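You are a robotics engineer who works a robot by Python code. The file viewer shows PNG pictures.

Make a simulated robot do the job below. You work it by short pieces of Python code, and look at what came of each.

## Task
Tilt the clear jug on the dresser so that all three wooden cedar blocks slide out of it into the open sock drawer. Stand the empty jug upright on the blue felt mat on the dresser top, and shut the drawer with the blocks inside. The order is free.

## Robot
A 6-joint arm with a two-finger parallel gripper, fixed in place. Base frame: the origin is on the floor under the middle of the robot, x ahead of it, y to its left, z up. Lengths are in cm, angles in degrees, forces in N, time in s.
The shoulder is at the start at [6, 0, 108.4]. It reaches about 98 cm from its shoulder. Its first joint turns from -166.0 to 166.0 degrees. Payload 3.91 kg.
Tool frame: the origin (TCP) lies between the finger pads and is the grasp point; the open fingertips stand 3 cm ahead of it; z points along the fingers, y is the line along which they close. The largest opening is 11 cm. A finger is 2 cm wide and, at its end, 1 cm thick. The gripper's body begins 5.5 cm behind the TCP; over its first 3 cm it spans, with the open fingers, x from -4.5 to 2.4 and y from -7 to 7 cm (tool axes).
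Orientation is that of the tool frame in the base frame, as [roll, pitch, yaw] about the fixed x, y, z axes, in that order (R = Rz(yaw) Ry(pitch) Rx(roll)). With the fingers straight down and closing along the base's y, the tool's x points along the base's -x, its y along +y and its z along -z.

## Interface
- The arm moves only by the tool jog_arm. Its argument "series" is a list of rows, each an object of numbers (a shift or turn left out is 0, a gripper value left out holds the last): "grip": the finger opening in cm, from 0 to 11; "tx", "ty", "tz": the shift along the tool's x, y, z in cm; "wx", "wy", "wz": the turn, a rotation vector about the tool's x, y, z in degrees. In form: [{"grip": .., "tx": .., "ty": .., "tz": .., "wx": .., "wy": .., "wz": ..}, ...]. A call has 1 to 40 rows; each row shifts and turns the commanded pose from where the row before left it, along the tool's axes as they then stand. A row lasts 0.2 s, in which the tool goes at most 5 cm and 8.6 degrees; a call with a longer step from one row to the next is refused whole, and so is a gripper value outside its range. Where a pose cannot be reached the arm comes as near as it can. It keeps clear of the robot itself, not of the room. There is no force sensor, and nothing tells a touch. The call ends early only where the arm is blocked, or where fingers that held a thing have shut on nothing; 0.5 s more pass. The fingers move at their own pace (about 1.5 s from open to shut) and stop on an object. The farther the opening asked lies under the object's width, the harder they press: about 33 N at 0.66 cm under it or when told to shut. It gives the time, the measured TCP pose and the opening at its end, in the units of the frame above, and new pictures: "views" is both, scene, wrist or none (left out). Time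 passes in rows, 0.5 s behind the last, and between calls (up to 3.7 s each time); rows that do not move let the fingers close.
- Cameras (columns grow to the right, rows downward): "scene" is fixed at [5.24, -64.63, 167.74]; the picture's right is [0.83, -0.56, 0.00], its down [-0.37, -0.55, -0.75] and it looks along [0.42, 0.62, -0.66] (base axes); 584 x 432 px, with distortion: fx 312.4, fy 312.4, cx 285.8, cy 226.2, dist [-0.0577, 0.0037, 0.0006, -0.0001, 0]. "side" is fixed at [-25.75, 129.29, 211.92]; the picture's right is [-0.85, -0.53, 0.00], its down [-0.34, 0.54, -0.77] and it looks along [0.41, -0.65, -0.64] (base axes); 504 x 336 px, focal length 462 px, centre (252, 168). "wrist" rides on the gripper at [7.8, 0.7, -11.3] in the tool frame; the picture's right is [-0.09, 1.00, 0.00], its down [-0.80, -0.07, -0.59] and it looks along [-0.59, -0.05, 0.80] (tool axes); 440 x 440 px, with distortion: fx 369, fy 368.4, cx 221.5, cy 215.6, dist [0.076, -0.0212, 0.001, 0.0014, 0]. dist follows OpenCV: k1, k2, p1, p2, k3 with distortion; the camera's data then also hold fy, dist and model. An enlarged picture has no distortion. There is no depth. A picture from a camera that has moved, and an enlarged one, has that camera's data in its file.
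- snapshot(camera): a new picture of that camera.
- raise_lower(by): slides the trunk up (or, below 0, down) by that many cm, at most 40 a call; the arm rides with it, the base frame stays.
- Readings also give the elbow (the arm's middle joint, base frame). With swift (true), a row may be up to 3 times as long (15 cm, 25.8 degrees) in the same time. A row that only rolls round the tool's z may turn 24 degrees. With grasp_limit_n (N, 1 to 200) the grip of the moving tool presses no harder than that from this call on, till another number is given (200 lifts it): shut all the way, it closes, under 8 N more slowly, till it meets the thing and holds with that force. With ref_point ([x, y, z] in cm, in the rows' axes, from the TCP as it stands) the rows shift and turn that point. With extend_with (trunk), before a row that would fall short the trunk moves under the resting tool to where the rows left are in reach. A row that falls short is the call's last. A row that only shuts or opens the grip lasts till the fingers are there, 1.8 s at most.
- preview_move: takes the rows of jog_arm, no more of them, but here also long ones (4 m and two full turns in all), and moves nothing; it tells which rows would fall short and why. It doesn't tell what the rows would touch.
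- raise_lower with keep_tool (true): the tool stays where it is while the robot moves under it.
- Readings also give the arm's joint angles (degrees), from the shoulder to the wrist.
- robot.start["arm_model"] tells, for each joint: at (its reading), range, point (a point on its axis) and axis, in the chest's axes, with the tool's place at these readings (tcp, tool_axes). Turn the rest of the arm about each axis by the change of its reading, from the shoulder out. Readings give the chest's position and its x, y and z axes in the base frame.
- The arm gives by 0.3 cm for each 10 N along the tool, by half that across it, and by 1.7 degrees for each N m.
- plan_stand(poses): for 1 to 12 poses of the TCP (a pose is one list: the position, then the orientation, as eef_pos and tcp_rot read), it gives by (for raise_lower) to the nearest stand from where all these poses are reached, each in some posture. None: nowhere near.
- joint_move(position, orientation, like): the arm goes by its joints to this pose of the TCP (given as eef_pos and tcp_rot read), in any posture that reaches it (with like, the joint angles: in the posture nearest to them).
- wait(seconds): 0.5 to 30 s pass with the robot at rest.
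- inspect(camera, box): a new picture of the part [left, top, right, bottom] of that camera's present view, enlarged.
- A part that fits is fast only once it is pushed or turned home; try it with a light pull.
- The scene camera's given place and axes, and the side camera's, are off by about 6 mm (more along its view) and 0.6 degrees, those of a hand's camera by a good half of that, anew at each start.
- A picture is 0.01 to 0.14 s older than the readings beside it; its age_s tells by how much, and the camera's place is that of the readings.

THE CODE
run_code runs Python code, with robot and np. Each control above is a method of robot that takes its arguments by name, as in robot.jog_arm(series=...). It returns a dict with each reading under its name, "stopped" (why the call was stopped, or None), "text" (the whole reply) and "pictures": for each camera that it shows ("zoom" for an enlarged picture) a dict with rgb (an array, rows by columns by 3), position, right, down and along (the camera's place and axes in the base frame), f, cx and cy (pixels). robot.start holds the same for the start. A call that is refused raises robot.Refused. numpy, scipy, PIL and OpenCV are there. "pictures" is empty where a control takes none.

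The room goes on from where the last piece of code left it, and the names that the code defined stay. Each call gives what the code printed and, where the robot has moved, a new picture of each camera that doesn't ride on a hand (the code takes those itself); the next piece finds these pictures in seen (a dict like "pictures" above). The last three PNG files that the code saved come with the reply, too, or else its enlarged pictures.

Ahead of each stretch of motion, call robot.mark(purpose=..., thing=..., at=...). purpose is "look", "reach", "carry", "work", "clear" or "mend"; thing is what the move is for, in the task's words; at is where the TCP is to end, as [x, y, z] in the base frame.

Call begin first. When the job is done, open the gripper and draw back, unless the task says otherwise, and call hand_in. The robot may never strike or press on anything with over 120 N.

Request:
begin()

```text
The code runs in /workdir/runs/start0.
t: 0.0
eef_pos: [22.1, 45.63, 124.82]
tcp_rot: [-180.0, 0.0, 180.0]
opening: 10.97
joint angles: [-70.5, 10.8, 0.0, 87.6, 0.0, 81.5, 70.5]
elbow: [9.95, 10.52, 147.04]
trunk travel left (down, up): [-50.9, 10.1]
chest position: [-0.04, -0.02, 108.31]
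chest axes: [[1.0, 0.0, 0.0], [0.0, 1.0, -0.0001], [0.0, 0.0001, 1.0]]
at 0 s; pictures: scene, side
```

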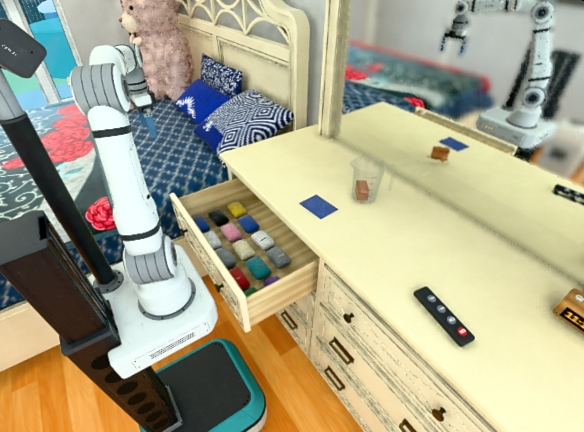

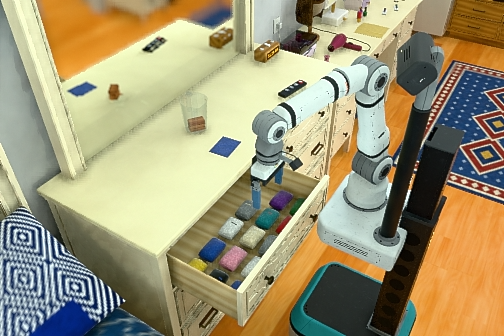

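```python
import json
print({k:(v if k!='pictures' else list(v)) for k,v in robot.start.items()})
for c,p in robot.start['pictures'].items():
    print(c,{k:v for k,v in p.items() if k!='rgb'})
from PIL import Image
def save(p,name): Image.fromarray(p['rgb']).save(name)
z1=robot.inspect(camera='scene',box=[335,145,405,215])['pictures']['zoom']
z2=robot.inspect(camera='side',box=[165,80,225,140])['pictures']['zoom']
w0=robot.snapshot(camera='wrist')['pictures']['wrist']
save(z1,'z1.png');save(z2,'z2.png');save(w0,'w0.png')
for p in (z1,z2,w0): print(p['rgb'].shape,{k:v for k,v in p.items() if k!='rgb'})
```

```text
{'stopped': None, 'text': 't: 0.0\neef_pos: [22.1, 45.63, 124.82]\ntcp_rot: [-180.0, 0.0, 180.0]\nopening: 10.97\njoint angles: [-70.5, 10.8, 0.0, 87.6, 0.0, 81.5, 70.5]\nelbow: [9.95, 10.52, 147.04]\ntrunk travel left (down, up): [-50.9, 10.1]\nchest position: [-0.04, -0.02, 108.31]\nchest axes: [[1.0, 0.0, 0.0], [0.0, 1.0, -0.0001], [0.0, 0.0001, 1.0]]', 't': 0.0, 'eef_pos': [22.1, 45.63, 124.82], 'tcp_rot': [-180.0, 0.0, 180.0], 'opening': 10.97, 'joint angles': [-70.5, 10.8, 0.0, 87.6, 0.0, 81.5, 70.5], 'elbow': [9.95, 10.52, 147.04], 'trunk travel left (down, up)': [-50.9, 10.1], 'chest position': [-0.04, -0.02, 108.31], 'chest axes': [[1.0, 0.0, 0.0], [0.0, 1.0, -0.0001], [0.0, 0.0001, 1.0]], 'pictures': ['scene', 'wrist', 'side'], 'arm_model': {'at': [-70.49, 10.85, 0.0, 87.62, 0.0, 81.54, 70.49], 'range': [[-164.0, 164.0], [-84.0, 118.0], [0.0, 0.0], [2.0, 147.0], [-164.0, 164.0], [-115.0, 115.0], [-172.0, 172.0]], 'point': [[6.0, -0.01, -15.98], [6.0, -0.01, 0.02], [6.75, 2.12, 11.8], [9.75, 10.58, 38.59], [13.85, 22.15, 40.59], [22.16, 45.6, 36.88], [22.16, 45.6, 29.88]], 'axis': [[0.0, 0.0001, -1.0], [-0.9426, 0.334, 0.0], [0.0, 0.0, 0.0], [-0.9426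, 0.334, 0.0], [0.3303, 0.9323, -0.1472], [-0.9426, 0.3339, -0.0001], [0.0, -0.0001, -1.0]], 'slides': [False, False, False, False, False, False, False], 'tcp': [22.16, 45.6, 16.38], 'tool_axes': [[-1.0, 0.0, 0.0], [0.0, 1.0, -0.0001], [0.0, -0.0001, -1.0]]}}
scene {'position': array([  5.24, -64.63, 167.74]), 'right': array([ 0.8282, -0.5604,  0.    ]), 'down': array([-0.3711, -0.5485, -0.7493]), 'along': array([ 0.4199,  0.6206, -0.6622]), 'f': 312.4, 'cx': 285.8, 'cy': 226.2, 'fy': 312.4, 'dist': array([-0.0577,  0.0037,  0.0006, -0.0001,  0.    ]), 'model': 'radial', 'age_s': 0.025}
wrist {'position': array([ 14.22,  46.14, 135.98]), 'right': array([0.0862, 0.9963, 0.0015]), 'down': array([ 0.8016, -0.0703,  0.5938]), 'along': array([ 0.5917, -0.05  , -0.8046]), 'f': 369.0, 'cx': 221.5, 'cy': 215.6, 'fy': 368.4, 'dist': array([ 0.076 , -0.0212,  0.001 ,  0.0014,  0.    ]), 'model': 'radial', 'age_s': 0.035}
side {'position': array([-25.75, 129.29, 211.92]), 'right': array([-0.8466, -0.5323,  0.    ]), 'down': array([-0.3421,  0.5441, -0.7661]), 'along': array([ 0.4078, -0.6486, -0.6427]), 'f': 461.6, 'cx': 252.0, 'cy': 168.0, 'age_s': 0.05}
(436, 584, 3) {'position': array([  5.24, -64.63, 167.74]), 'right': array([ 0.8282, -0.5604,  0.    ]), 'down': array([-0.3711, -0.5485, -0.7493]), 'along': array([ 0.4199,  0.6206, -0.6622]), 'f': 1918.6, 'cx': -230.2, 'cy': 505.4, 'age_s': 0.025}
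(336, 504, 3) {'position': array([-25.75, 129.29, 211.92]), 'right': array([-0.8466, -0.5323,  0.    ]), 'down': array([-0.3421,  0.5441, -0.7661]), 'along': array([ 0.4078, -0.6486, -0.6427]), 'f': 2584.8, 'cx': 571.2, 'cy': 492.8, 'age_s': 0.05}
(440, 440, 3) {'position': array([ 14.22,  46.14, 135.98]), 'right': array([0.0862, 0.9963, 0.0015]), 'down': array([ 0.8016, -0.0703,  0.5938]), 'along': array([ 0.5917, -0.05  , -0.8046]), 'f': 369.0, 'cx': 221.5, 'cy': 215.6, 'fy': 368.4, 'dist': array([ 0.076 , -0.0212,  0.001 ,  0.0014,  0.    ]), 'model': 'radial', 'age_s': 0.035}
at 0 s; pictures: z1.png, z2.png, w0.png
```

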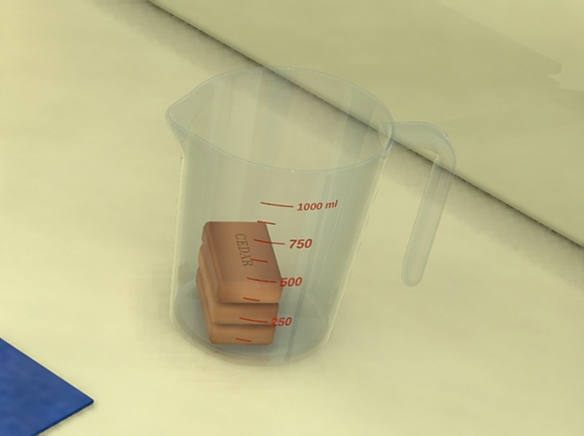

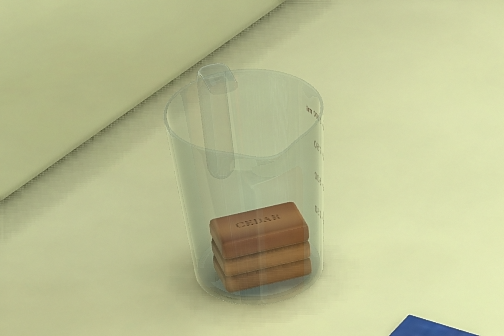

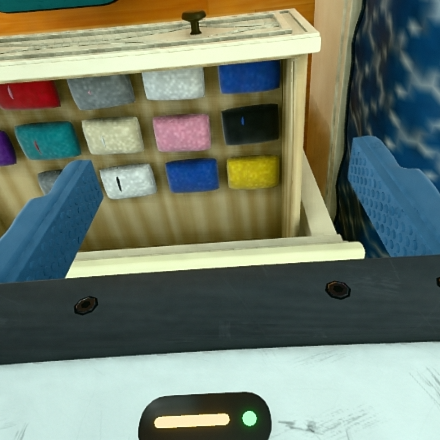

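```python
import cv2
from scipy.spatial.transform import Rotation as Rot
def ray(p,u,v):
    if 'dist' in p and p['dist'] is not None:
        K=np.array([[p['f'],0,p['cx']],[0,p.get('fy',p['f']),p['cy']],[0,0,1]],float)
        x,y=cv2.undistortPoints(np.array([[[u,v]]],float),K,np.array(p['dist'],float))[0,0]
    else:
        x=(u-p['cx'])/p['f'];y=(v-p['cy'])/p['f']
    d=x*np.array(p['right'])+y*np.array(p['down'])+np.array(p['along'])
    return np.array(p['position'],float),d/np.linalg.norm(d)
def tri(*obs):
    A=np.zeros((3,3));b=np.zeros(3);rs=[]
    for p,u,v in obs:
        o,d=ray(p,u,v);M=np.eye(3)-np.outer(d,d);A+=M;b+=M@o;rs.append((o,M))
    X=np.linalg.solve(A,b)
    return X.round(2),[round(float(np.linalg.norm(M@(X-o))),2) for o,M in rs]
def onz(p,u,v,z,ax=2):
    o,d=ray(p,u,v);return (o+d*(z-o[ax])/d[ax]).round(2)
def proj(p,X):
    X=np.atleast_2d(np.array(X,float))-p['position']
    c=np.stack([X@p['right'],X@p['down'],X@p['along']],1)
    if 'dist' in p and p['dist'] is not None:
        K=np.array([[p['f'],0,p['cx']],[0,p.get('fy',p['f']),p['cy']],[0,0,1]],float)
        return cv2.projectPoints(c,np.zeros(3),np.zeros(3),K,np.array(p['dist'],float))[0][:,0]
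    return c[:,:2]/c[:,2:]*p['f']+[p['cx'],p['cy']]
def zoom(c,box,name=None):
    z=robot.inspect(camera=c,box=box)['pictures']['zoom']
    if name: save(z,name)
    return z
z3=zoom('scene',[160,170,350,340],'z3.png')
z4=zoom('side',[150,130,350,335],'z4.png')
z5=zoom('side',[20,30,330,240],'z5.png')
```

```text
at 0 s; pictures: z3.png, z4.png, z5.png
```

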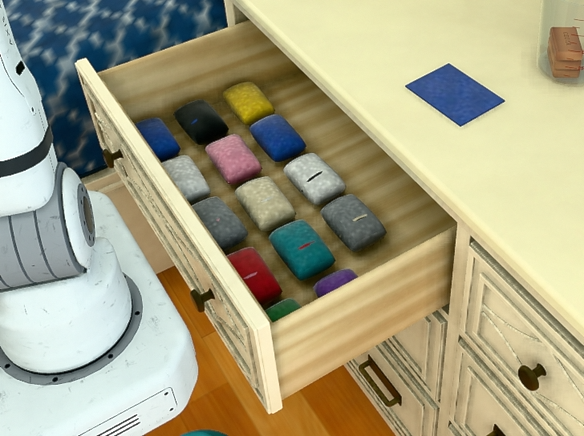

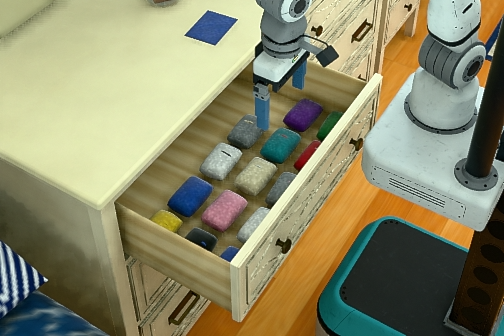

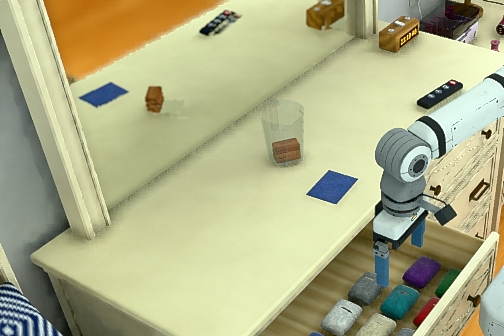

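```python
m1=zoom('scene',[290,185,350,230],'m1.png')
m2=zoom('side',[195,125,255,165],'m2.png')
print('mat',tri((z3,405,86),(z4,215,45)),tri((z3,448,63),(z4,184,37)),tri((z3,505,100),(z4,208,11)),tri((z3,461,126),(z4,238,19)))
print('drawer front far top',tri((z3,75,62),(z4,239,265),(w0,293,9)),tri((z3,86,58),(z4,230,262),(w0,321,51)))
print('drawer front near top',tri((z3,256,328),(z4,382,76)),tri((z3,271,321),(z4,375,73)))
print('knobs',tri((z3,108,159),(z4,287,246),(w0,193,15)),tri((z3,197,300),(z4,359,144)))
print('socks',tri((z3,232,155),(z4,225,206),(w0,181,134)),tri((z3,277,134),(z4,190,193),(w0,191,177)),tri((z3,302,244),(z4,281,143),(w0,46,141)))
```

```text
mat (array([61.4 , 10.68, 95.34]), [1.0, 1.0]) (array([70.26, 11.75, 95.14]), [1.22, 1.22]) (array([71.31, -0.37, 95.31]), [1.19, 1.19]) (array([62.43, -1.32, 95.4 ]), [1.01, 1.01])
drawer front far top (array([23.49, 55.49, 87.17]), [2.14, 1.32, 2.58]) (array([26.38, 57.27, 87.16]), [1.1, 1.0, 0.14])
drawer front near top (array([24.71, -9.45, 86.99]), [0.96, 0.96]) (array([26.71, -9.58, 87.  ]), [0.96, 0.96])
knobs (array([22.41, 41.55, 77.19]), [1.06, 1.07, 0.04]) (array([22.53,  6.11, 77.26]), [0.93, 0.93])
socks (array([42.16, 36.19, 71.99]), [1.14, 0.95, 0.24]) (array([51.71, 36.9 , 71.63]), [1.25, 0.97, 0.28]) (array([41.8 , 11.09, 71.62]), [1.38, 1.09, 0.28])
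at 0 s; pictures: m1.png, m2.png
```

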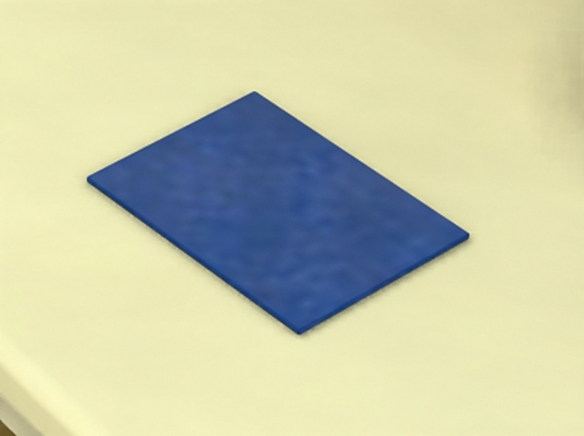

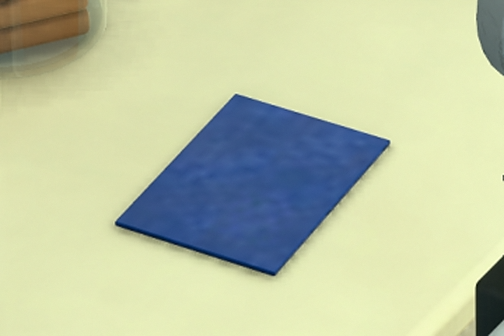

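```python
g1=zoom('scene',[115,90,185,145],'g1.png')
g2=zoom('side',[230,160,305,215],'g2.png')
g3=zoom('wrist',[0,0,440,300],'g3.png')
for p in (g1,g2,g3):
    print(proj(p,[[22.1,45.63+5.5,121.82],[22.1,45.63-5.5,121.82],[22.1,45.63+6.5,121.82],[22.1,45.63-6.5,121.82]]).round(1).tolist(),p['f'])
```

```text
[[242.9, 294.7], [310.9, 381.8], [237.2, 287.3], [317.5, 390.3]] 2333.0
[[181.4, 271.8], [302.2, 135.3], [169.7, 285.0], [312.6, 123.6]] 2819.8
[[356.6, 167.3], [98.7, 187.1], [380.9, 165.4], [76.1, 188.9]] 378.1
at 0 s; pictures: g1.png, g2.png, g3.png
```

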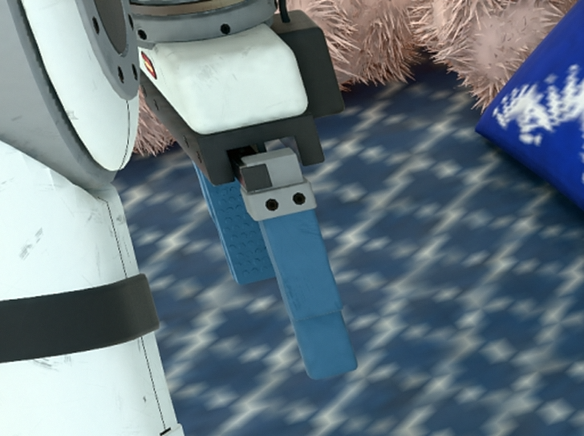

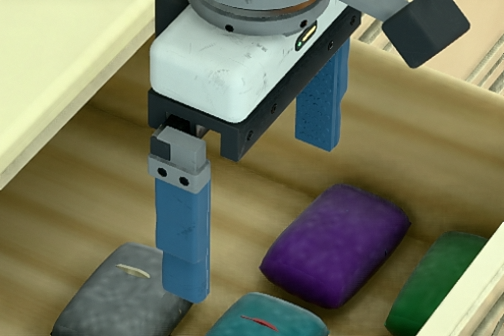

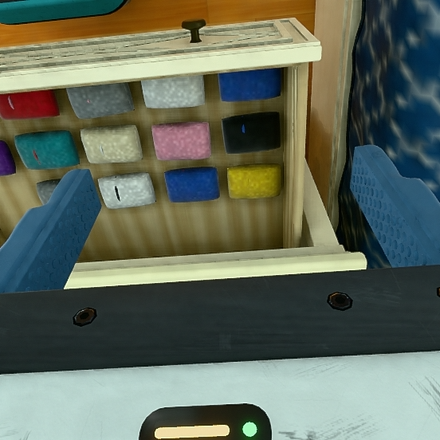

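```python
a1=zoom('scene',[160,180,240,240],'a1.png')
a2=zoom('side',[210,265,300,330],'a2.png')
a3=zoom('wrist',[170,0,340,170],'a3.png')
```

```text
at 0 s; pictures: a1.png, a2.png, a3.png
```

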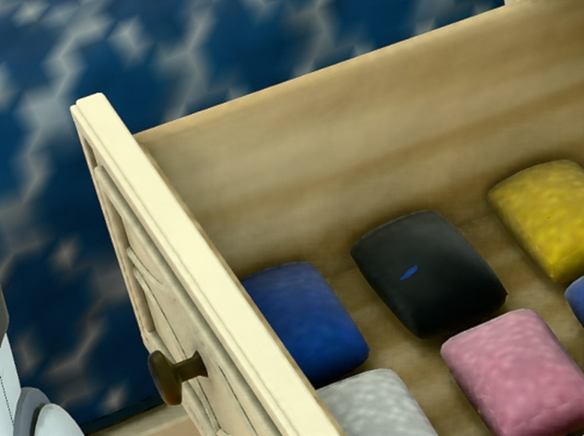

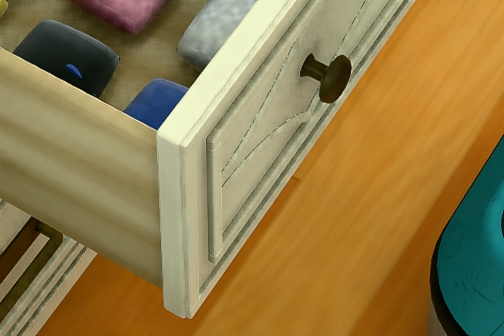

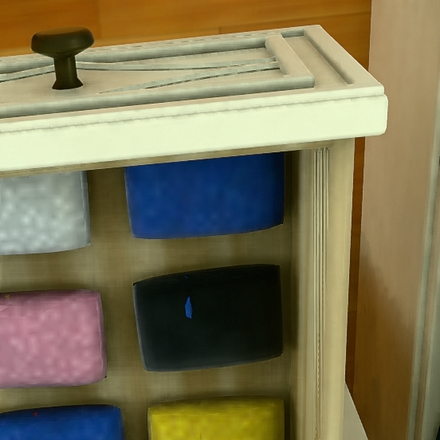

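```python
b1=zoom('scene',[195,270,285,338],'b1.png')
b2=zoom('side',[275,168,360,228],'b2.png')
b3=zoom('wrist',[260,170,380,290],'b3.png')
```

```text
at 0 s; pictures: b1.png, b2.png, b3.png
```

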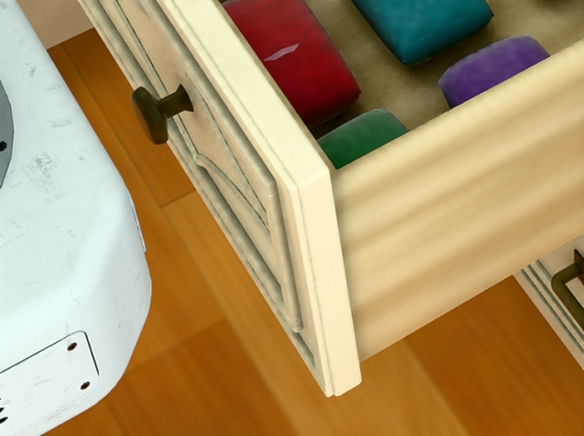

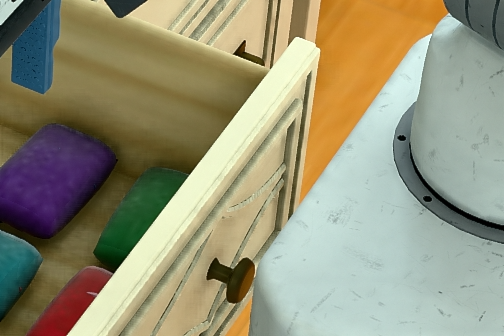

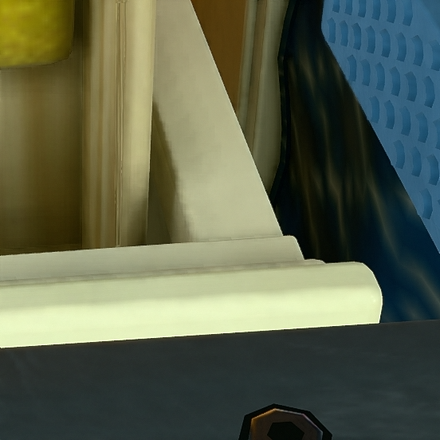

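```python
c1=zoom('scene',[200,135,270,190],'c1.png')
c2=zoom('side',[125,230,200,280],'c2.png')
c3=zoom('scene',[280,235,370,335],'c3.png')
```

```text
at 0 s; pictures: c1.png, c2.png, c3.png
```

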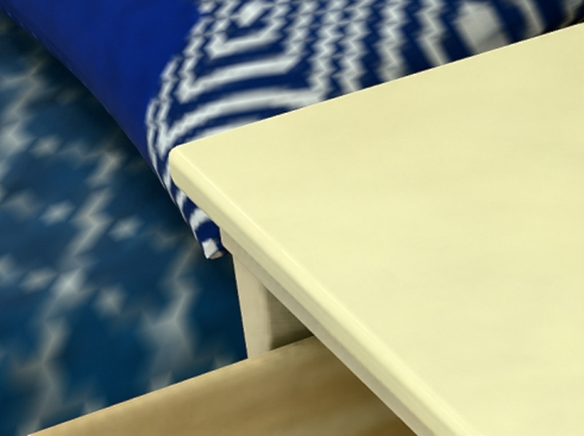

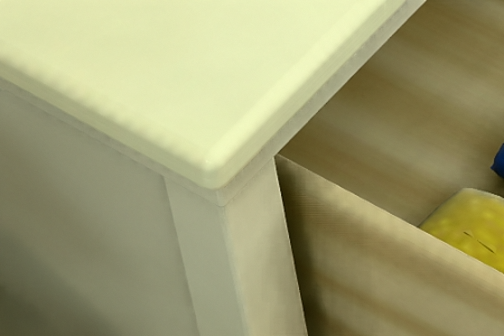

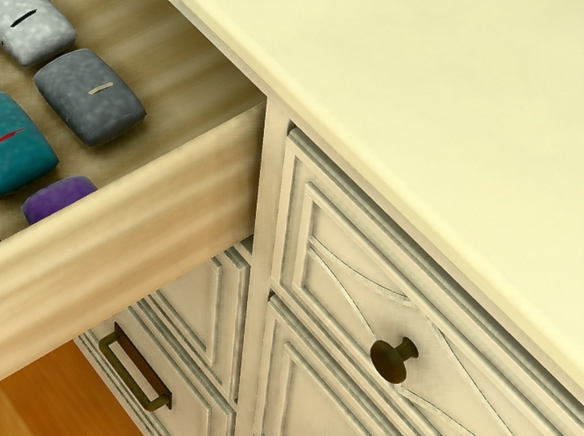

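```python
d1=zoom('scene',[400,280,490,350],'d1.png')
d2=zoom('side',[262,70,322,110],'d2.png')
```

```text
at 0 s; pictures: d1.png, d2.png
```

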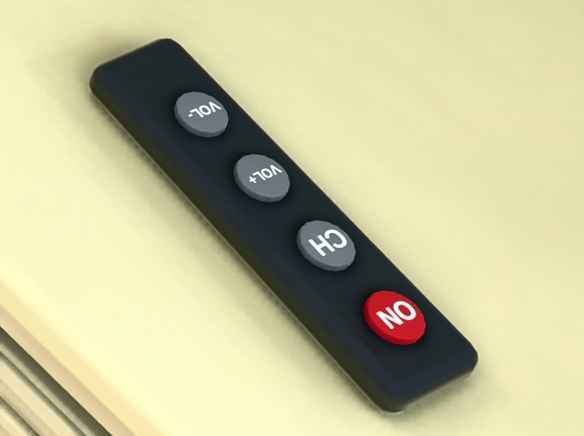

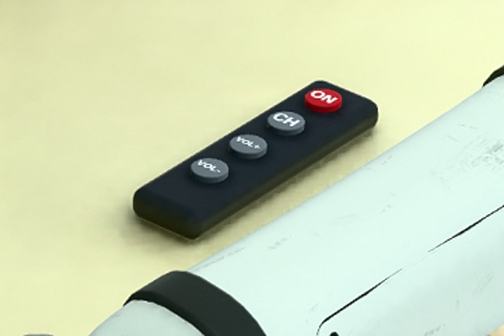

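```python
from scipy.optimize import least_squares
def camname(p):
    if abs(p['position'][1]+64.63)<.1: return 'scene'
    if abs(p['position'][1]-129.29)<.1: return 'side'
    return 'wrist'
CI={'scene':0,'side':1,'wrist':2}
def corr(p,par=None):
    par=CAL if par is None else par
    d=par[6*CI[camname(p)]:][:6]
    R=np.stack([p['right'],p['down'],p['along']],1)
    q=dict(p);q['position']=p['position']+R@d[:3]
    R2=R@Rot.from_rotvec(np.radians(d[3:])).as_matrix()
    q['right'],q['down'],q['along']=R2.T
    return q
pts={
'matA':[(m1,87,178),(m2,275,272)],'matB':[(m1,254,91),(m2,115,222)],'matC':[(m1,469,234),(m2,236,94)],'matD':[(m1,300,330),(m2,390,141)],
'blk':[(a1,409,273),(a2,74,71),(a3,189,307)],
'dfi':[(a1,101,93),(a2,157,131),(a3,387,133)],
'dfo':[(a1,77,100),(a2,178,143),(a3,386,97)],
'dni':[(b1,330,171),(b2,297,37)],
'dno':[(b1,297,186),(b2,316,45)],
'k1':[(a1,163,378),(a2,337,79),(a3,62,40)],
'k2':[(b1,147,117),(b2,242,281)],
'on':[(d1,396,315),(d2,323,97)],'volm':[(d1,203,112),(d2,209,167)],
'corner':[(c1,176,150),(c2,210,166)],
}
known=[((21.1,51.13,121.82),g1,238,285),((22.1,39.13,121.82),g1,334,377),((22.1,52.13,121.82),g2,180,299),((22.1,40.13,121.82),g2,314,147),
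((21.1,51.13,121.82),g3,355,146),((21.1,40.13,121.82),g3,90,168)]
names=list(pts)
def ba(pts,known,extra=None):
    names=list(pts)
    X0=np.concatenate([tri(*pts[n])[0] for n in names])
    def res(x):
        par=x[:18];X=dict(zip(names,x[18:].reshape(-1,3)));r=[]
        r+=list(par/np.array([.4,.4,.7,.4,.4,.4]*2+[.22,.22,.4,.22,.22,.22]))
        for n in names:
            for p,u,v in pts[n]:
                r+=list((proj(corr(p,par),X[n])[0]-[u,v])/(4 if n in('corner','k1','k2') else 1.5))
        for P,p,u,v in known: r+=list((proj(corr(p,par),P)[0]-[u,v])/3)
        zs=[X[n][2] for n in('matA','matB','matC','matD')]
        r+=list((np.array(zs)-np.mean(zs))/.05)
        r+=[(X['dfi'][2]-X['dni'][2])/.05,(X['k1'][2]-X['k2'][2])/.05,(X['on'][2]-X['volm'][2])/.05,(X['corner'][2]+.5-np.mean(zs))/.3]
        if extra: r+=extra(par,X)
        return np.array(r)
    s=least_squares(res,np.concatenate([np.zeros(18),X0]))
    cov=np.linalg.inv(s.jac.T@s.jac);sd=np.sqrt(np.diag(cov))
    print(s.x[:18].reshape(3,6).round(2),'cost',s.cost,np.abs(s.fun).max())
    for i,n in enumerate(names): print(n,s.x[18+3*i:21+3*i].round(2),sd[18+3*i:21+3*i].round(2))
    return s
s=ba(pts,known);CAL=s.x[:18];print(s.fun.round(1))
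```

```text
[[-0.07  0.04  0.29 -0.27 -0.4  -0.06]
 [-0.02 -0.26 -0.11  0.14 -0.21  0.27]
 [ 0.11 -0.03 -0.09 -0.03 -0.07 -0.02]] cost 5.175390844455621 0.9875040406716349
matA [61.18 10.78 95.57] [0.2  0.22 0.19]
matB [70.1  11.68 95.57] [0.23 0.23 0.19]
matC [71.18 -0.23 95.58] [0.25 0.26 0.2 ]
matD [62.31 -1.04 95.57] [0.22 0.25 0.19]
blk [40.06 47.83 72.65] [0.17 0.15 0.26]
dfi [26.25 57.3  87.11] [0.12 0.13 0.18]
dfo [24.69 57.23 87.1 ] [0.12 0.13 0.19]
dni [26.51 -9.72 87.11] [0.18 0.24 0.18]
dno [24.81 -9.59 87.11] [0.18 0.25 0.21]
k1 [22.3  41.61 77.26] [0.18 0.2  0.28]
k2 [22.33  5.98 77.26] [0.24 0.3  0.28]
on [ 63.09 -56.14  97.73] [0.33 0.43 0.26]
volm [ 64.94 -45.5   97.72] [0.31 0.39 0.25]
corner [52.94 63.99 94.88] [0.25 0.24 0.25]
[-0.2  0.1  0.4 -0.7 -1.  -0.2 -0.  -0.7 -0.2  0.4 -0.5  0.7  0.5 -0.1
 -0.2 -0.1 -0.3 -0.1  0.1 -0.2  0.2  0.2  0.1 -0.   0.   0.2  0.   0.1
 -0.1  0.1 -0.2  0.2 -0.3 -0.4 -0.1  0.1  0.1  0.1  0.   0.2  0.2 -0.8
 -0.2  0.6 -0.7 -0.3 -0.2  0.6  0.2 -0.4  0.5  0.3 -0.3  0.2 -0.4 -0.3
  0.2 -0.2  0.4  0.2  0.3 -0.1 -0.2  0.  -0.1 -0.4  0.1 -0.1  0.2  0.
  0.1 -0.   0.1  0.1  0.  -0.1  0.1  0.  -0.8  0.3 -0.4 -0.7  0.1  0.3
  0.2 -0.2  0.6 -0.4 -0.2  0.1  0.5  0.1  0.2 -0.2 -0.1  0.   0.1 -0.1
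  0.   0.   0.  -0.6]
at 0 s; pictures: none, as the robot has not moved
```

```python
def avgzoom(c,box,n=4):
    zs=[zoom(c,box) for i in range(n)]
    z=dict(zs[0]);z['rgb']=np.mean([q['rgb'] for q in zs],0).astype(np.uint8);return z
def enh(p,name,s=2,gain=2.5,draw=None):
    im=p['rgb'].astype(float);bl=cv2.GaussianBlur(im,(0,0),25)
    im=np.clip(140+(im-bl)*gain+(bl-bl.mean((0,1)))*.5,0,255).astype(np.uint8)
    im=cv2.resize(im,None,fx=s,fy=s,interpolation=cv2.INTER_CUBIC)
    if draw is not None:
        for u,v in draw: cv2.circle(im,(int(round((u+.5)*s-.5)),int(round((v+.5)*s-.5))),1,(255,0,0),-1)
    Image.fromarray(im).save(name)
j1=avgzoom('scene',[342,150,400,208]);j2=avgzoom('side',[172,87,218,137])
enh(j1,'j1.png');enh(j2,'j2.png')
```

```text
at 0 s; pictures: j1.png, j2.png
```

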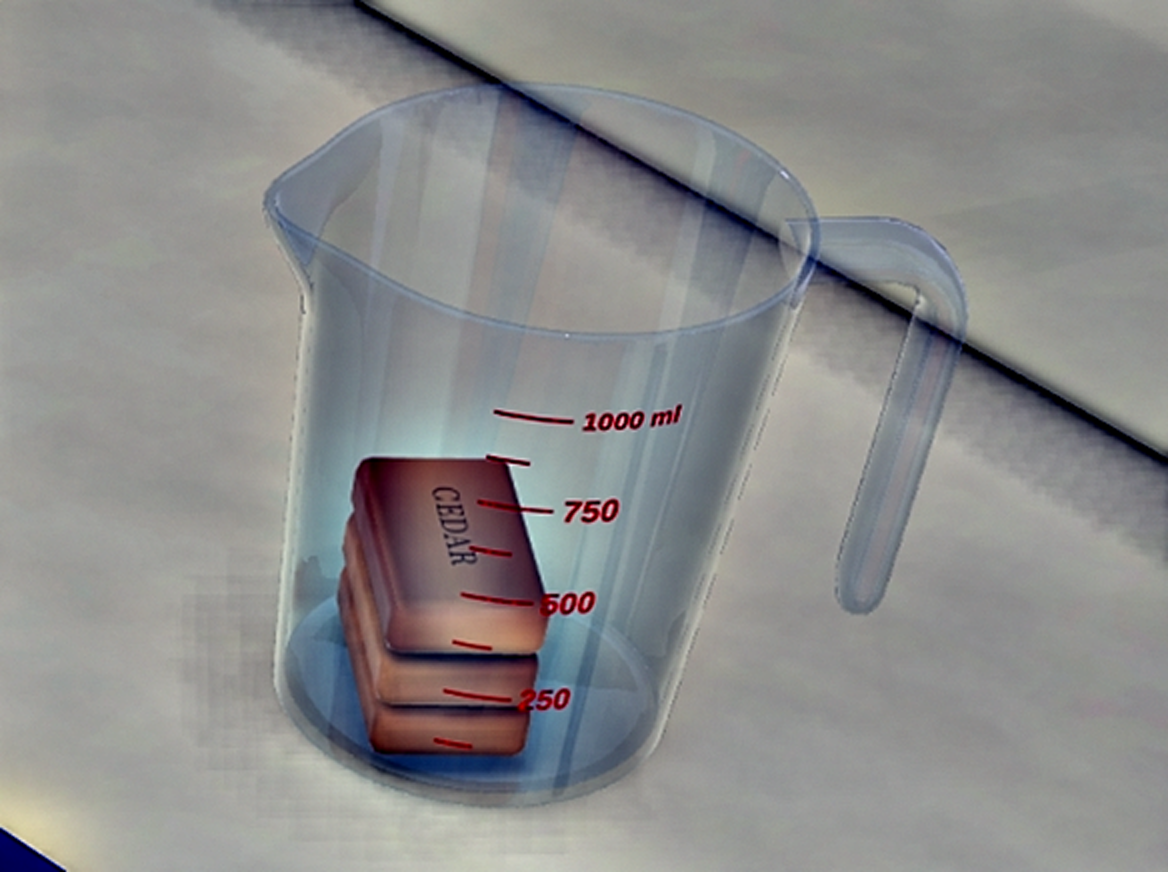

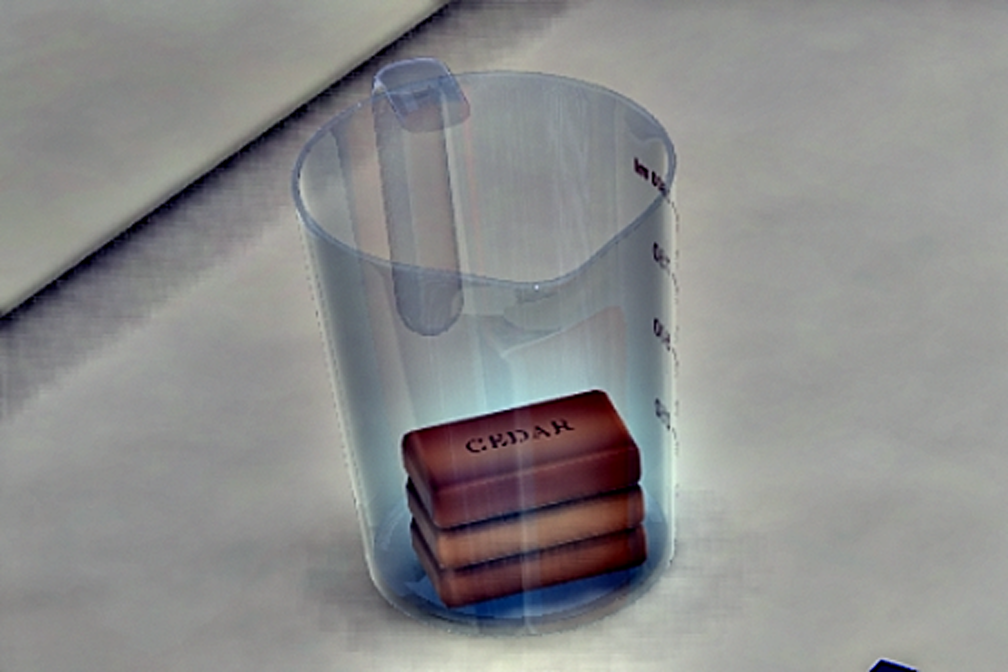

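```python
J1=corr(j1);J2=corr(j2)
h=lambda L:[((u+.5)/2-.5,(v+.5)/2-.5) for u,v in L]
rim1=h([(440,90),(540,85),(640,99),(720,128),(785,175),(815,235),(790,288),(720,323),(640,336),(570,336),(500,327)])
rim2=h([(296,185),(320,132),(370,98),(500,72),(580,83),(640,110),(674,160),(655,205),(320,232),(360,256)])
base1=h([(277,690),(320,750),(400,790),(500,806),(580,797),(640,768)])
base2=h([(375,585),(420,622),(500,636),(580,626),(645,596),(672,560)])
def f(x):
    cx,cy,zt,rt,zb,rb=x;r=[]
    for p,L in((J1,rim1),(J2,rim2)):
        for u,v in L:
            o,d=ray(p,u,v);P=o+d*(zt-o[2])/d[2];r.append(np.hypot(P[0]-cx,P[1]-cy)-rt)
    for p,L in((J1,base1),(J2,base2)):
        for u,v in L:
            o,d=ray(p,u,v);P=o+d*(zb-o[2])/d[2];r.append(np.hypot(P[0]-cx,P[1]-cy)-rb)
    return r
s=least_squares(f,[85,0,110,5.5,95.4,4.5]);print(s.x.round(2),np.round(s.fun,2))
T=lambda a,b:tri((J1,*h([a])[0]),(J2,*h([b])[0]))
print('spout',T((266,200),(540,288)))
print('handle end',T((857,600),(428,322)))
print('handle root',T((800,255),(436,105)))
print('handle top bend',T((925,250),(412,66)))
print('top block centre',T((453,527),(520,437)))
print('block corners',T((362,460),(430,485)),T((505,461),(405,435)),T((545,607),(603,391)),T((392,607),(637,445)))
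for z in (109,110,111): print(z,onz(J1,*h([(266,200)])[0],z),onz(J2,*h([(540,288)])[0],z))
```

```text
[ 84.92   0.72 109.91   5.92  95.6    5.06] [ 0.05 -0.    0.03  0.   -0.07 -0.03 -0.01 -0.03 -0.04  0.01  0.1  -0.08
 -0.02  0.07  0.07 -0.05 -0.06  0.04 -0.   -0.01  0.05 -0.09 -0.03 -0.02
 -0.02  0.03  0.07 -0.01  0.06 -0.04 -0.02  0.06 -0.  ]
spout (array([ 79.37,   5.09, 109.79]), [0.01, 0.01])
handle end (array([92.71, -4.77, 98.59]), [0.07, 0.07])
handle root (array([ 89.64,  -2.85, 108.85]), [0.12, 0.12])
handle top bend (array([ 92.02,  -4.52, 108.87]), [0.03, 0.03])
top block centre (array([ 83.95,   1.38, 100.63]), [0.01, 0.01])
block corners (array([ 84.54,   5.14, 100.55]), [0.18, 0.18]) (array([ 87.4 ,   3.  , 100.44]), [0.03, 0.03]) (array([ 83.46,  -2.35, 100.49]), [0.04, 0.04]) (array([ 80.41,  -0.22, 100.57]), [0.08, 0.08])
109 [ 80.35   6.03 109.  ] [ 80.19   4.13 109.  ]
110 [ 79.07   4.82 110.  ] [ 79.17   5.34 110.  ]
111 [ 77.78   3.62 111.  ] [ 78.14   6.55 111.  ]
at 0 s; pictures: none, as the robot has not moved
```

```python
ZT=95.35
print('mirror',onz(J1,*h([(360,0)])[0],ZT),onz(J1,*h([(1168,462)])[0],ZT),onz(J2,*h([(0,318)])[0],ZT),onz(J2,*h([(450,0)])[0],ZT))
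C3=corr(c3);C1=corr(c1)
print('edge',onz(C3,185,0,94.3),onz(C3,584,392,94.3),onz(C1,445,436,94.3))
e1=zoom('side',[235,45,415,215],'e1.png')
e2=zoom('scene',[60,30,200,150],'e2.png')
e3=zoom('side',[240,95,330,175],'e3.png')
print(proj(corr(e3),[[22.1,45.6,145.2],[22.1,45.6,138.2]]),e3['f']/np.dot(np.array([22.1,45.6,145.2])-e3['position'],e3['along']))
print(proj(corr(e2),[[22.1,45.6,145.2],[22.1,45.6,138.2]]),e2['f']/np.dot(np.array([22.1,45.6,145.2])-e2['position'],e2['along']))
```

```text
mirror [108.94  30.13  95.35] [108.95  -2.25  95.35] [108.97  -1.08  95.35] [109.14 -26.5   95.35]
edge [52.35 -2.63 94.3 ] [ 52.16 -43.82  94.3 ] [52.29 29.45 94.3 ]
[[187.0393934  136.43297575]
 [184.98648527 228.62375902]] 16.61531227273508
[[291.52072055 111.92921653]
 [318.42943232 197.59818639]] 11.489340617141721
at 0 s; pictures: e1.png, e2.png, e3.png
```

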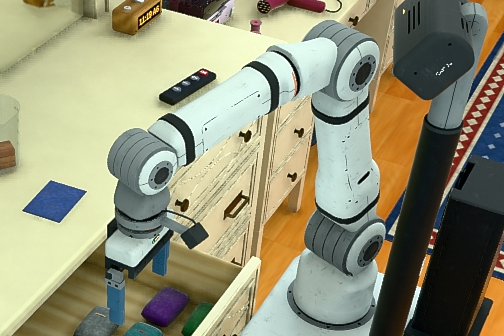

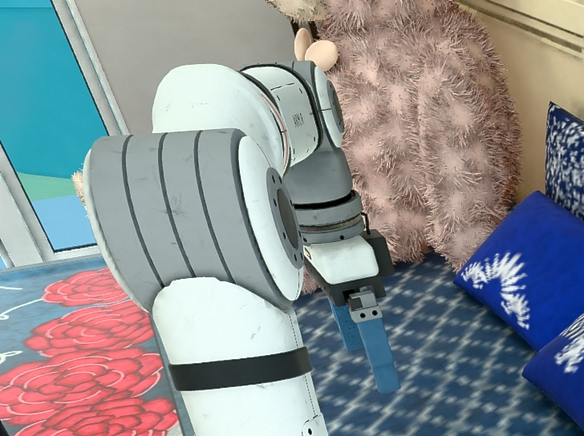

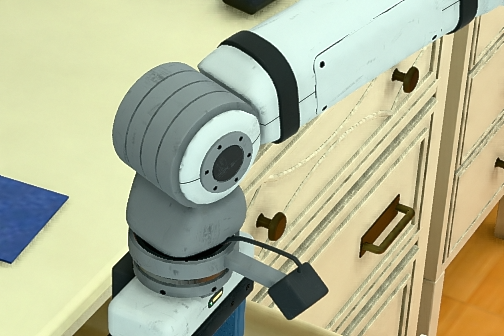

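```python
AM=robot.start['arm_model'];IDX=[0,1,3,4,5,6]
AT=np.array(AM['at'])[IDX];PT=np.array(AM['point'])[IDX];AX=np.array(AM['axis'])[IDX];AX/=np.linalg.norm(AX,axis=1)[:,None];RG=np.array(AM['range'])[IDX]
CH=np.array(robot.start['chest position'])
def fk(q,ch=None,full=False):
    ch=CH if ch is None else ch
    R=np.eye(3);t=np.zeros(3);P=[]
    for i in range(6):
        P.append(R@PT[i]+t+ch)
        Ri=Rot.from_rotvec(AX[i]*np.radians(q[i]-AT[i])).as_matrix()
        t=t+R@(PT[i]-Ri@PT[i]);R=R@Ri
    p=R@np.array(AM['tcp'])+t+ch;Rt=R@np.array(AM['tool_axes']).T
    return (p,Rt,np.array(P)) if full else (p,Rt)
def ik(p,R,q0,ch=None):
    def f(q):
        a,B=fk(q,ch);return np.r_[a-p,30*Rot.from_matrix(B@R.T).as_rotvec()]
    s=least_squares(f,q0);return s.x,np.abs(s.fun).max()
def Rside(az,tilt=0,pitch=0):
    a=np.radians(az);z=np.array([np.cos(a),np.sin(a),0]);x=np.array([0,0,1.]);y=np.cross(z,x)
    R=np.stack([x,y,z],1)@Rot.from_euler('y',-pitch,degrees=True).as_matrix()
    return Rot.from_rotvec(-np.radians(tilt)*z).as_matrix()@R
HC=np.array([92.65,-4.9,104.])
for az in (45,48,50,52,53.5):
  for d in (0.5,1.,1.4):
    R=Rside(az);q,e=ik(HC-d*R[:,2],R,[15,70,40,90,65,90]);print(az,d,q.round(1),round(e,2))
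print('pour')
for az in (70,80,90):
  for P,t in (((46,22,106),40),((42,22,103),90),((36,22,101),125),((33,22,100),140)):
    q,e=ik(np.array(P),Rside(az,t),[0,40,130,100,80,0]);print(az,P,t,q.round(1),round(e,2))
print('place')
for az in (50,60,70,80):
    R=Rside(az);q,e=ik(np.array([66.2,5.3,104.3])+9.5*R[:,1]-R[:,2],R,[15,60,80,100,65,60]);print(az,q.round(1),round(e,2))
```

```text
45 0.5 [ 15.4  73.2  41.9 103.6  63.4  61.7] 0.0
45 1.0 [ 15.7  72.6  43.2 103.7  63.8  61. ] 0.0
45 1.4 [ 16.   72.1  44.3 103.8  64.2  60.5] 0.0
48 0.5 [ 15.7  76.1  35.9 100.4  65.8  65.8] 0.0
48 1.0 [ 16.1  75.4  37.3 100.6  66.2  65.1] 0.0
48 1.4 [ 16.4  74.8  38.5 100.7  66.6  64.5] 0.0
50 0.5 [16.  78.5 30.7 98.3 67.4 69.1] 0.0
50 1.0 [16.3 77.7 32.4 98.6 67.8 68.2] 0.0
50 1.4 [16.6 77.1 33.7 98.7 68.2 67.5] 0.0
52 0.5 [16.2 81.9 23.5 96.1 69.  73.4] 0.0
52 1.0 [16.5 80.8 25.8 96.4 69.5 72.2] 0.0
52 1.4 [16.8 80.1 27.4 96.6 69.8 71.3] 0.0
53.5 0.5 [16.3 87.8 11.2 93.3 70.  80.4] 0.05
53.5 1.0 [16.7 85.  17.  94.3 70.6 77.2] 0.0
53.5 1.4 [17.  83.5 20.1 94.8 71.  75.5] 0.0
pour
70 (46, 22, 106) 40 [ -4.8  28.6 140.6 114.4  85.5 -30.2] 0.0
70 (42, 22, 103) 90 [ -5.4  32.7 146.4 115.4  89.6 -89.2] 0.0
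70 (36, 22, 101) 125 [  -6.8   37.   154.8  116.3   95.3 -135.6] 0.0
70 (33, 22, 100) 140 [  -7.8   40.8  158.7  116.5   98.9 -157.4] 0.0
80 (46, 22, 106) 40 [ -2.9  30.5 134.9 102.5  86.8 -25.8] 0.0
80 (42, 22, 103) 90 [ -3.2  33.7 141.  103.2  88.8 -84.9] 0.0
80 (36, 22, 101) 125 [  -4.    36.6  149.8  103.9   91.5 -131.2] 0.0
80 (33, 22, 100) 140 [  -4.5   39.3  153.8  104.1   93.2 -152.7] 0.0
90 (46, 22, 106) 40 [ -2.2  32.8 128.9  92.1  89.3 -21.6] 0.0
90 (42, 22, 103) 90 [ -2.4  35.2 135.2  92.4  89.6 -80.4] 0.0
90 (36, 22, 101) 125 [  -2.9   36.9  144.3   92.9   90.  -126.1] 0.0
90 (33, 22, 100) 140 [  -3.2   38.7  148.5   93.2   90.4 -147.2] 0.0
place
50 [ 17.8  47.7  97.4 108.5  77.5  32.9] 0.0
60 [17.4 51.7 88.2 99.7 81.9 39.4] 0.0
70 [16.3 56.1 78.2 92.6 87.4 45.6] 0.0
80 [14.9 61.1 67.4 87.  93.8 51.4] 0.0
at 0 s; pictures: none, as the robot has not moved
```

```python
ST=robot.start
def cur(): return np.array(ST['eef_pos'],float),Rot.from_euler('xyz',ST['tcp_rot'],degrees=True).as_matrix()
def curq(): return np.array(ST['joint angles'])[IDX]
def bez(P,s):
    P=[np.array(p,float) for p in P]
    while len(P)>1: P=[a*(1-s)+b*s for a,b in zip(P[:-1],P[1:])]
    return P[0]
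def sm(s,a=0,b=1):
    s=np.clip((s-a)/(b-a),0,1);return s*s*(3-2*s)
def slerp(A,B,s): return Rot.from_rotvec(s*Rot.from_matrix(B@A.T).as_rotvec()).as_matrix()@A
def sample(fn,v=4.,w=7.,ramp=3):
    S=np.linspace(0,1,801);Q=[fn(s) for s in S]
    c=[0]
    for a,b in zip(Q[:-1],Q[1:]):
        c.append(c[-1]+max(np.linalg.norm(b[0]-a[0])/v,np.degrees(Rot.from_matrix(a[1].T@b[1]).magnitude())/w,1e-9))
    n=1
    while True:
        k=np.arange(n);sp=np.minimum(1,np.minimum(k+1,n-k)/(ramp+1))
        if sp.sum()>=c[-1]: break
        n+=1
    return [fn(s) for s in np.interp(np.cumsum(sp)/sp.sum()*c[-1],c,S)]
def torows(poses,start=None):
    p,R=cur() if start is None else start;rows=[]
    for q in poses:
        t=R.T@(q[0]-p);w=np.degrees(Rot.from_matrix(R.T@q[1]).as_rotvec())
        r=dict(zip(('tx','ty','tz','wx','wy','wz'),[round(float(x),4) for x in np.r_[t,w]]))
        if len(q)>2 and q[2] is not None: r['grip']=round(float(q[2]),2)
        rows.append(r);p,R=q[0],q[1]
    return rows
def handpts(g):
    L=[[x,y,z] for x in(-4.5,-1,2.4) for y in np.linspace(-7,7,8) for z in(-5.5,-8.5,-11)]
    L+=[[x,s*(g/2+t*k),z] for x in(-1,1) for s in(-1,1) for z,t in((3,1),(1,1.5),(-2,1.8),(-5,2.2)) for k in(0,1)]
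    L+=[[x,y,z] for x in(6,11) for y in(-2,3.4) for z in(-9.5,-14.5)]
    L+=[[5*np.cos(a),5*np.sin(a),z] for a in np.arange(8)*np.pi/4 for z in(-14,-20.5,-25)]
    return np.array(L)
JC=np.array([84.92,0.72])
def jugdist(P):
    r=np.hypot(*(P[:,:2]-JC).T);rr=5.05+(np.clip(P[:,2],95.4,110)-95.4)/14.5*.95
    return np.hypot(np.maximum(r-rr,0),np.maximum(P[:,2]-110,0)).min()
AZ=51;RG_=Rside(AZ);PRE=HC-9*RG_[:,2]
p0,R0=cur();q0=curq();q1,_=ik(PRE,RG_,[15,70,40,90,65,90]);print(q1)
def fn(s):
    p=bez([p0,[45,38,124],[62,5,120],PRE-14*RG_[:,2]+[0,0,2],PRE],s)
    return p,slerp(R0,RG_,np.sin(min(s/.93,1)*np.pi/2)),11-7.7*sm(s,.2,.8)
path=sample(fn);q=q0
for P in path:
    q,e=ik(P[0],P[1],q);H=handpts(P[2])@P[1].T+P[0]
    print(P[0].round(1),q.round(0),round(e,2),'jug',round(jugdist(H),1),'zmin',H[:,2].min().round(1))
rows=torows(path);print(len(rows));print(robot.preview_move(series=rows)['text'])
```

```text
[22.20216425 70.95370608 46.67891539 97.9694393  75.16189698 61.32380053]
[ 22.7  45.4 124.8] [-69.  10.  88.   1.  81.  70.] 0.0 jug 66.0 zmin 121.7
[ 24.   44.9 124.7] [-67.  10.  89.   3.  79.  70.] 0.0 jug 64.5 zmin 121.3
[ 25.9  44.1 124.6] [-63.   8.  91.   6.  75.  69.] 0.0 jug 62.4 zmin 120.8
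[ 28.4  42.7 124.5] [-58.   7.  94.  11.  72.  67.] 0.0 jug 59.5 zmin 120.2
[ 30.9  41.2 124.3] [-53.   5.  97.  16.  68.  64.] 0.0 jug 56.7 zmin 119.6
[ 33.3  39.5 124. ] [-47.   4. 100.  21.  65.  61.] 0.0 jug 53.9 zmin 119.0
[ 35.7  37.5 123.7] [-42.   3. 102.  27.  63.  57.] 0.0 jug 51.1 zmin 118.4
[ 38.1  35.4 123.4] [-36.   3. 105.  34.  62.  53.] 0.0 jug 48.2 zmin 117.9
[ 40.5  33.1 123. ] [-30.   3. 107.  40.  61.  48.] 0.0 jug 44.7 zmin 117.3
[ 42.9  30.6 122.5] [-24.   3. 109.  47.  61.  44.] 0.0 jug 41.1 zmin 116.8
[ 45.2  28.  122. ] [-18.   4. 111.  53.  62.  40.] 0.0 jug 37.2 zmin 116.4
[ 47.7  25.1 121.4] [-12.   6. 112.  59.  64.  36.] 0.0 jug 33.1 zmin 115.9
[ 50.1  22.1 120.7] [ -7.   8. 112.  64.  66.  33.] 0.0 jug 29.0 zmin 115.5
[ 52.5  19.1 120. ] [ -2.  11. 112.  68.  68.  31.] 0.0 jug 25.2 zmin 115.1
[ 54.8  16.  119.2] [  3.  14. 111.  72.  71.  30.] 0.0 jug 21.5 zmin 114.7
[ 57.1  12.9 118.3] [  7.  18. 110.  76.  73.  29.] 0.0 jug 18.2 zmin 113.7
[ 59.4   9.8 117.4] [ 10.  21. 108.  79.  75.  29.] 0.0 jug 15.4 zmin 112.6
[ 61.6   6.8 116.5] [ 14.  25. 106.  81.  77.  30.] 0.0 jug 13.1 zmin 111.4
[ 63.9   3.7 115.4] [ 16.  29. 103.  84.  78.  32.] 0.0 jug 11.5 zmin 110.3
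[ 66.2   0.7 114.3] [19. 33. 99. 86. 80. 34.] 0.0 jug 8.9 zmin 109.2
[ 68.5  -2.3 113.2] [21. 37. 95. 88. 81. 36.] 0.0 jug 6.6 zmin 108.1
[ 70.8  -5.2 111.9] [23. 42. 90. 91. 81. 39.] 0.0 jug 5.1 zmin 106.9
[ 73.3  -8.  110.6] [24. 46. 85. 93. 81. 42.] 0.0 jug 4.8 zmin 105.7
[ 76.  -10.5 109.1] [25. 51. 79. 95. 81. 46.] 0.0 jug 5.3 zmin 104.4
[ 78.8 -12.7 107.6] [26. 56. 71. 96. 80. 50.] 0.0 jug 5.5 zmin 102.8
[ 82.1 -14.  105.9] [25. 63. 61. 97. 79. 55.] 0.0 jug 5.3 zmin 100.9
[ 84.8 -13.7 104.7] [24. 68. 53. 98. 77. 59.] 0.0 jug 4.7 zmin 99.7
[ 86.3 -12.6 104.2] [23. 70. 48. 98. 76. 61.] 0.0 jug 3.7 zmin 99.2
[ 87.  -11.9 104. ] [22. 71. 47. 98. 75. 61.] 0.0 jug 3.1 zmin 99.0
29
every row is in reach
at 0 s; pictures: scene, side
```

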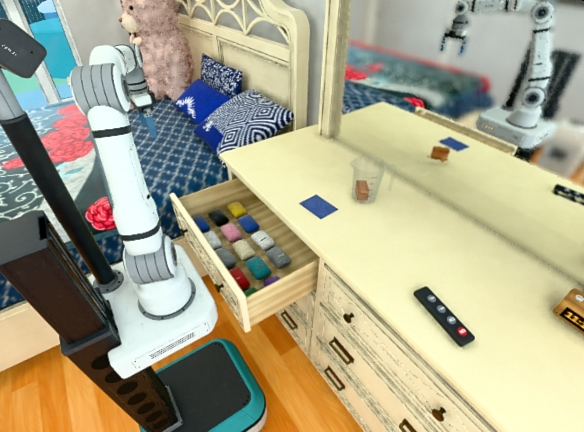

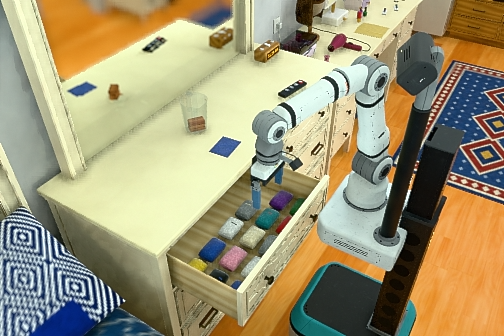

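```python
def go(path,**kw):
    global ST
    ST=robot.jog_arm(series=torows(path),**kw);print(ST['text']);print('stopped',ST['stopped'])
    p,R=cur();print('err',(p-path[-1][0]).round(2),np.degrees(Rot.from_matrix(R@path[-1][1].T).as_rotvec()).round(2))
    return ST
robot.mark(purpose='reach',thing='clear jug (its handle)',at=(HC-1.2*RG_[:,2]).round(1).tolist())
go(path,views='wrist')
w1=ST['pictures']['wrist'];enh(w1,'w1.png',gain=1.8)
k1=avgzoom('scene',[340,140,420,215]);k2=avgzoom('side',[165,75,235,137])
enh(k1,'k1.png',gain=1.6);enh(k2,'k2.png',gain=1.6)
```

```text
t: 6.3
eef_pos: [87.13, -12.08, 104.05]
tcp_rot: [-14.3, -90.0, -114.7]
opening: 3.38
joint angles: [22.2, 71.1, 0.0, 46.4, 98.0, 75.0, 61.4]
elbow: [42.06, -14.78, 117.77]
joints allow a turn about the tool's z of: [110.0, -230.0]
trunk travel left (down, up): [-50.9, 10.1]
chest position: [-0.02, -0.04, 108.31]
chest axes: [[1.0, 0.0, -0.0001], [0.0, 1.0, 0.0001], [0.0001, -0.0001, 1.0]]
stopped None
err [ 0.14 -0.19  0.05] [ 0. -0. -0.]
at 6 s; pictures: scene, side, w1.png, k1.png, k2.png
```

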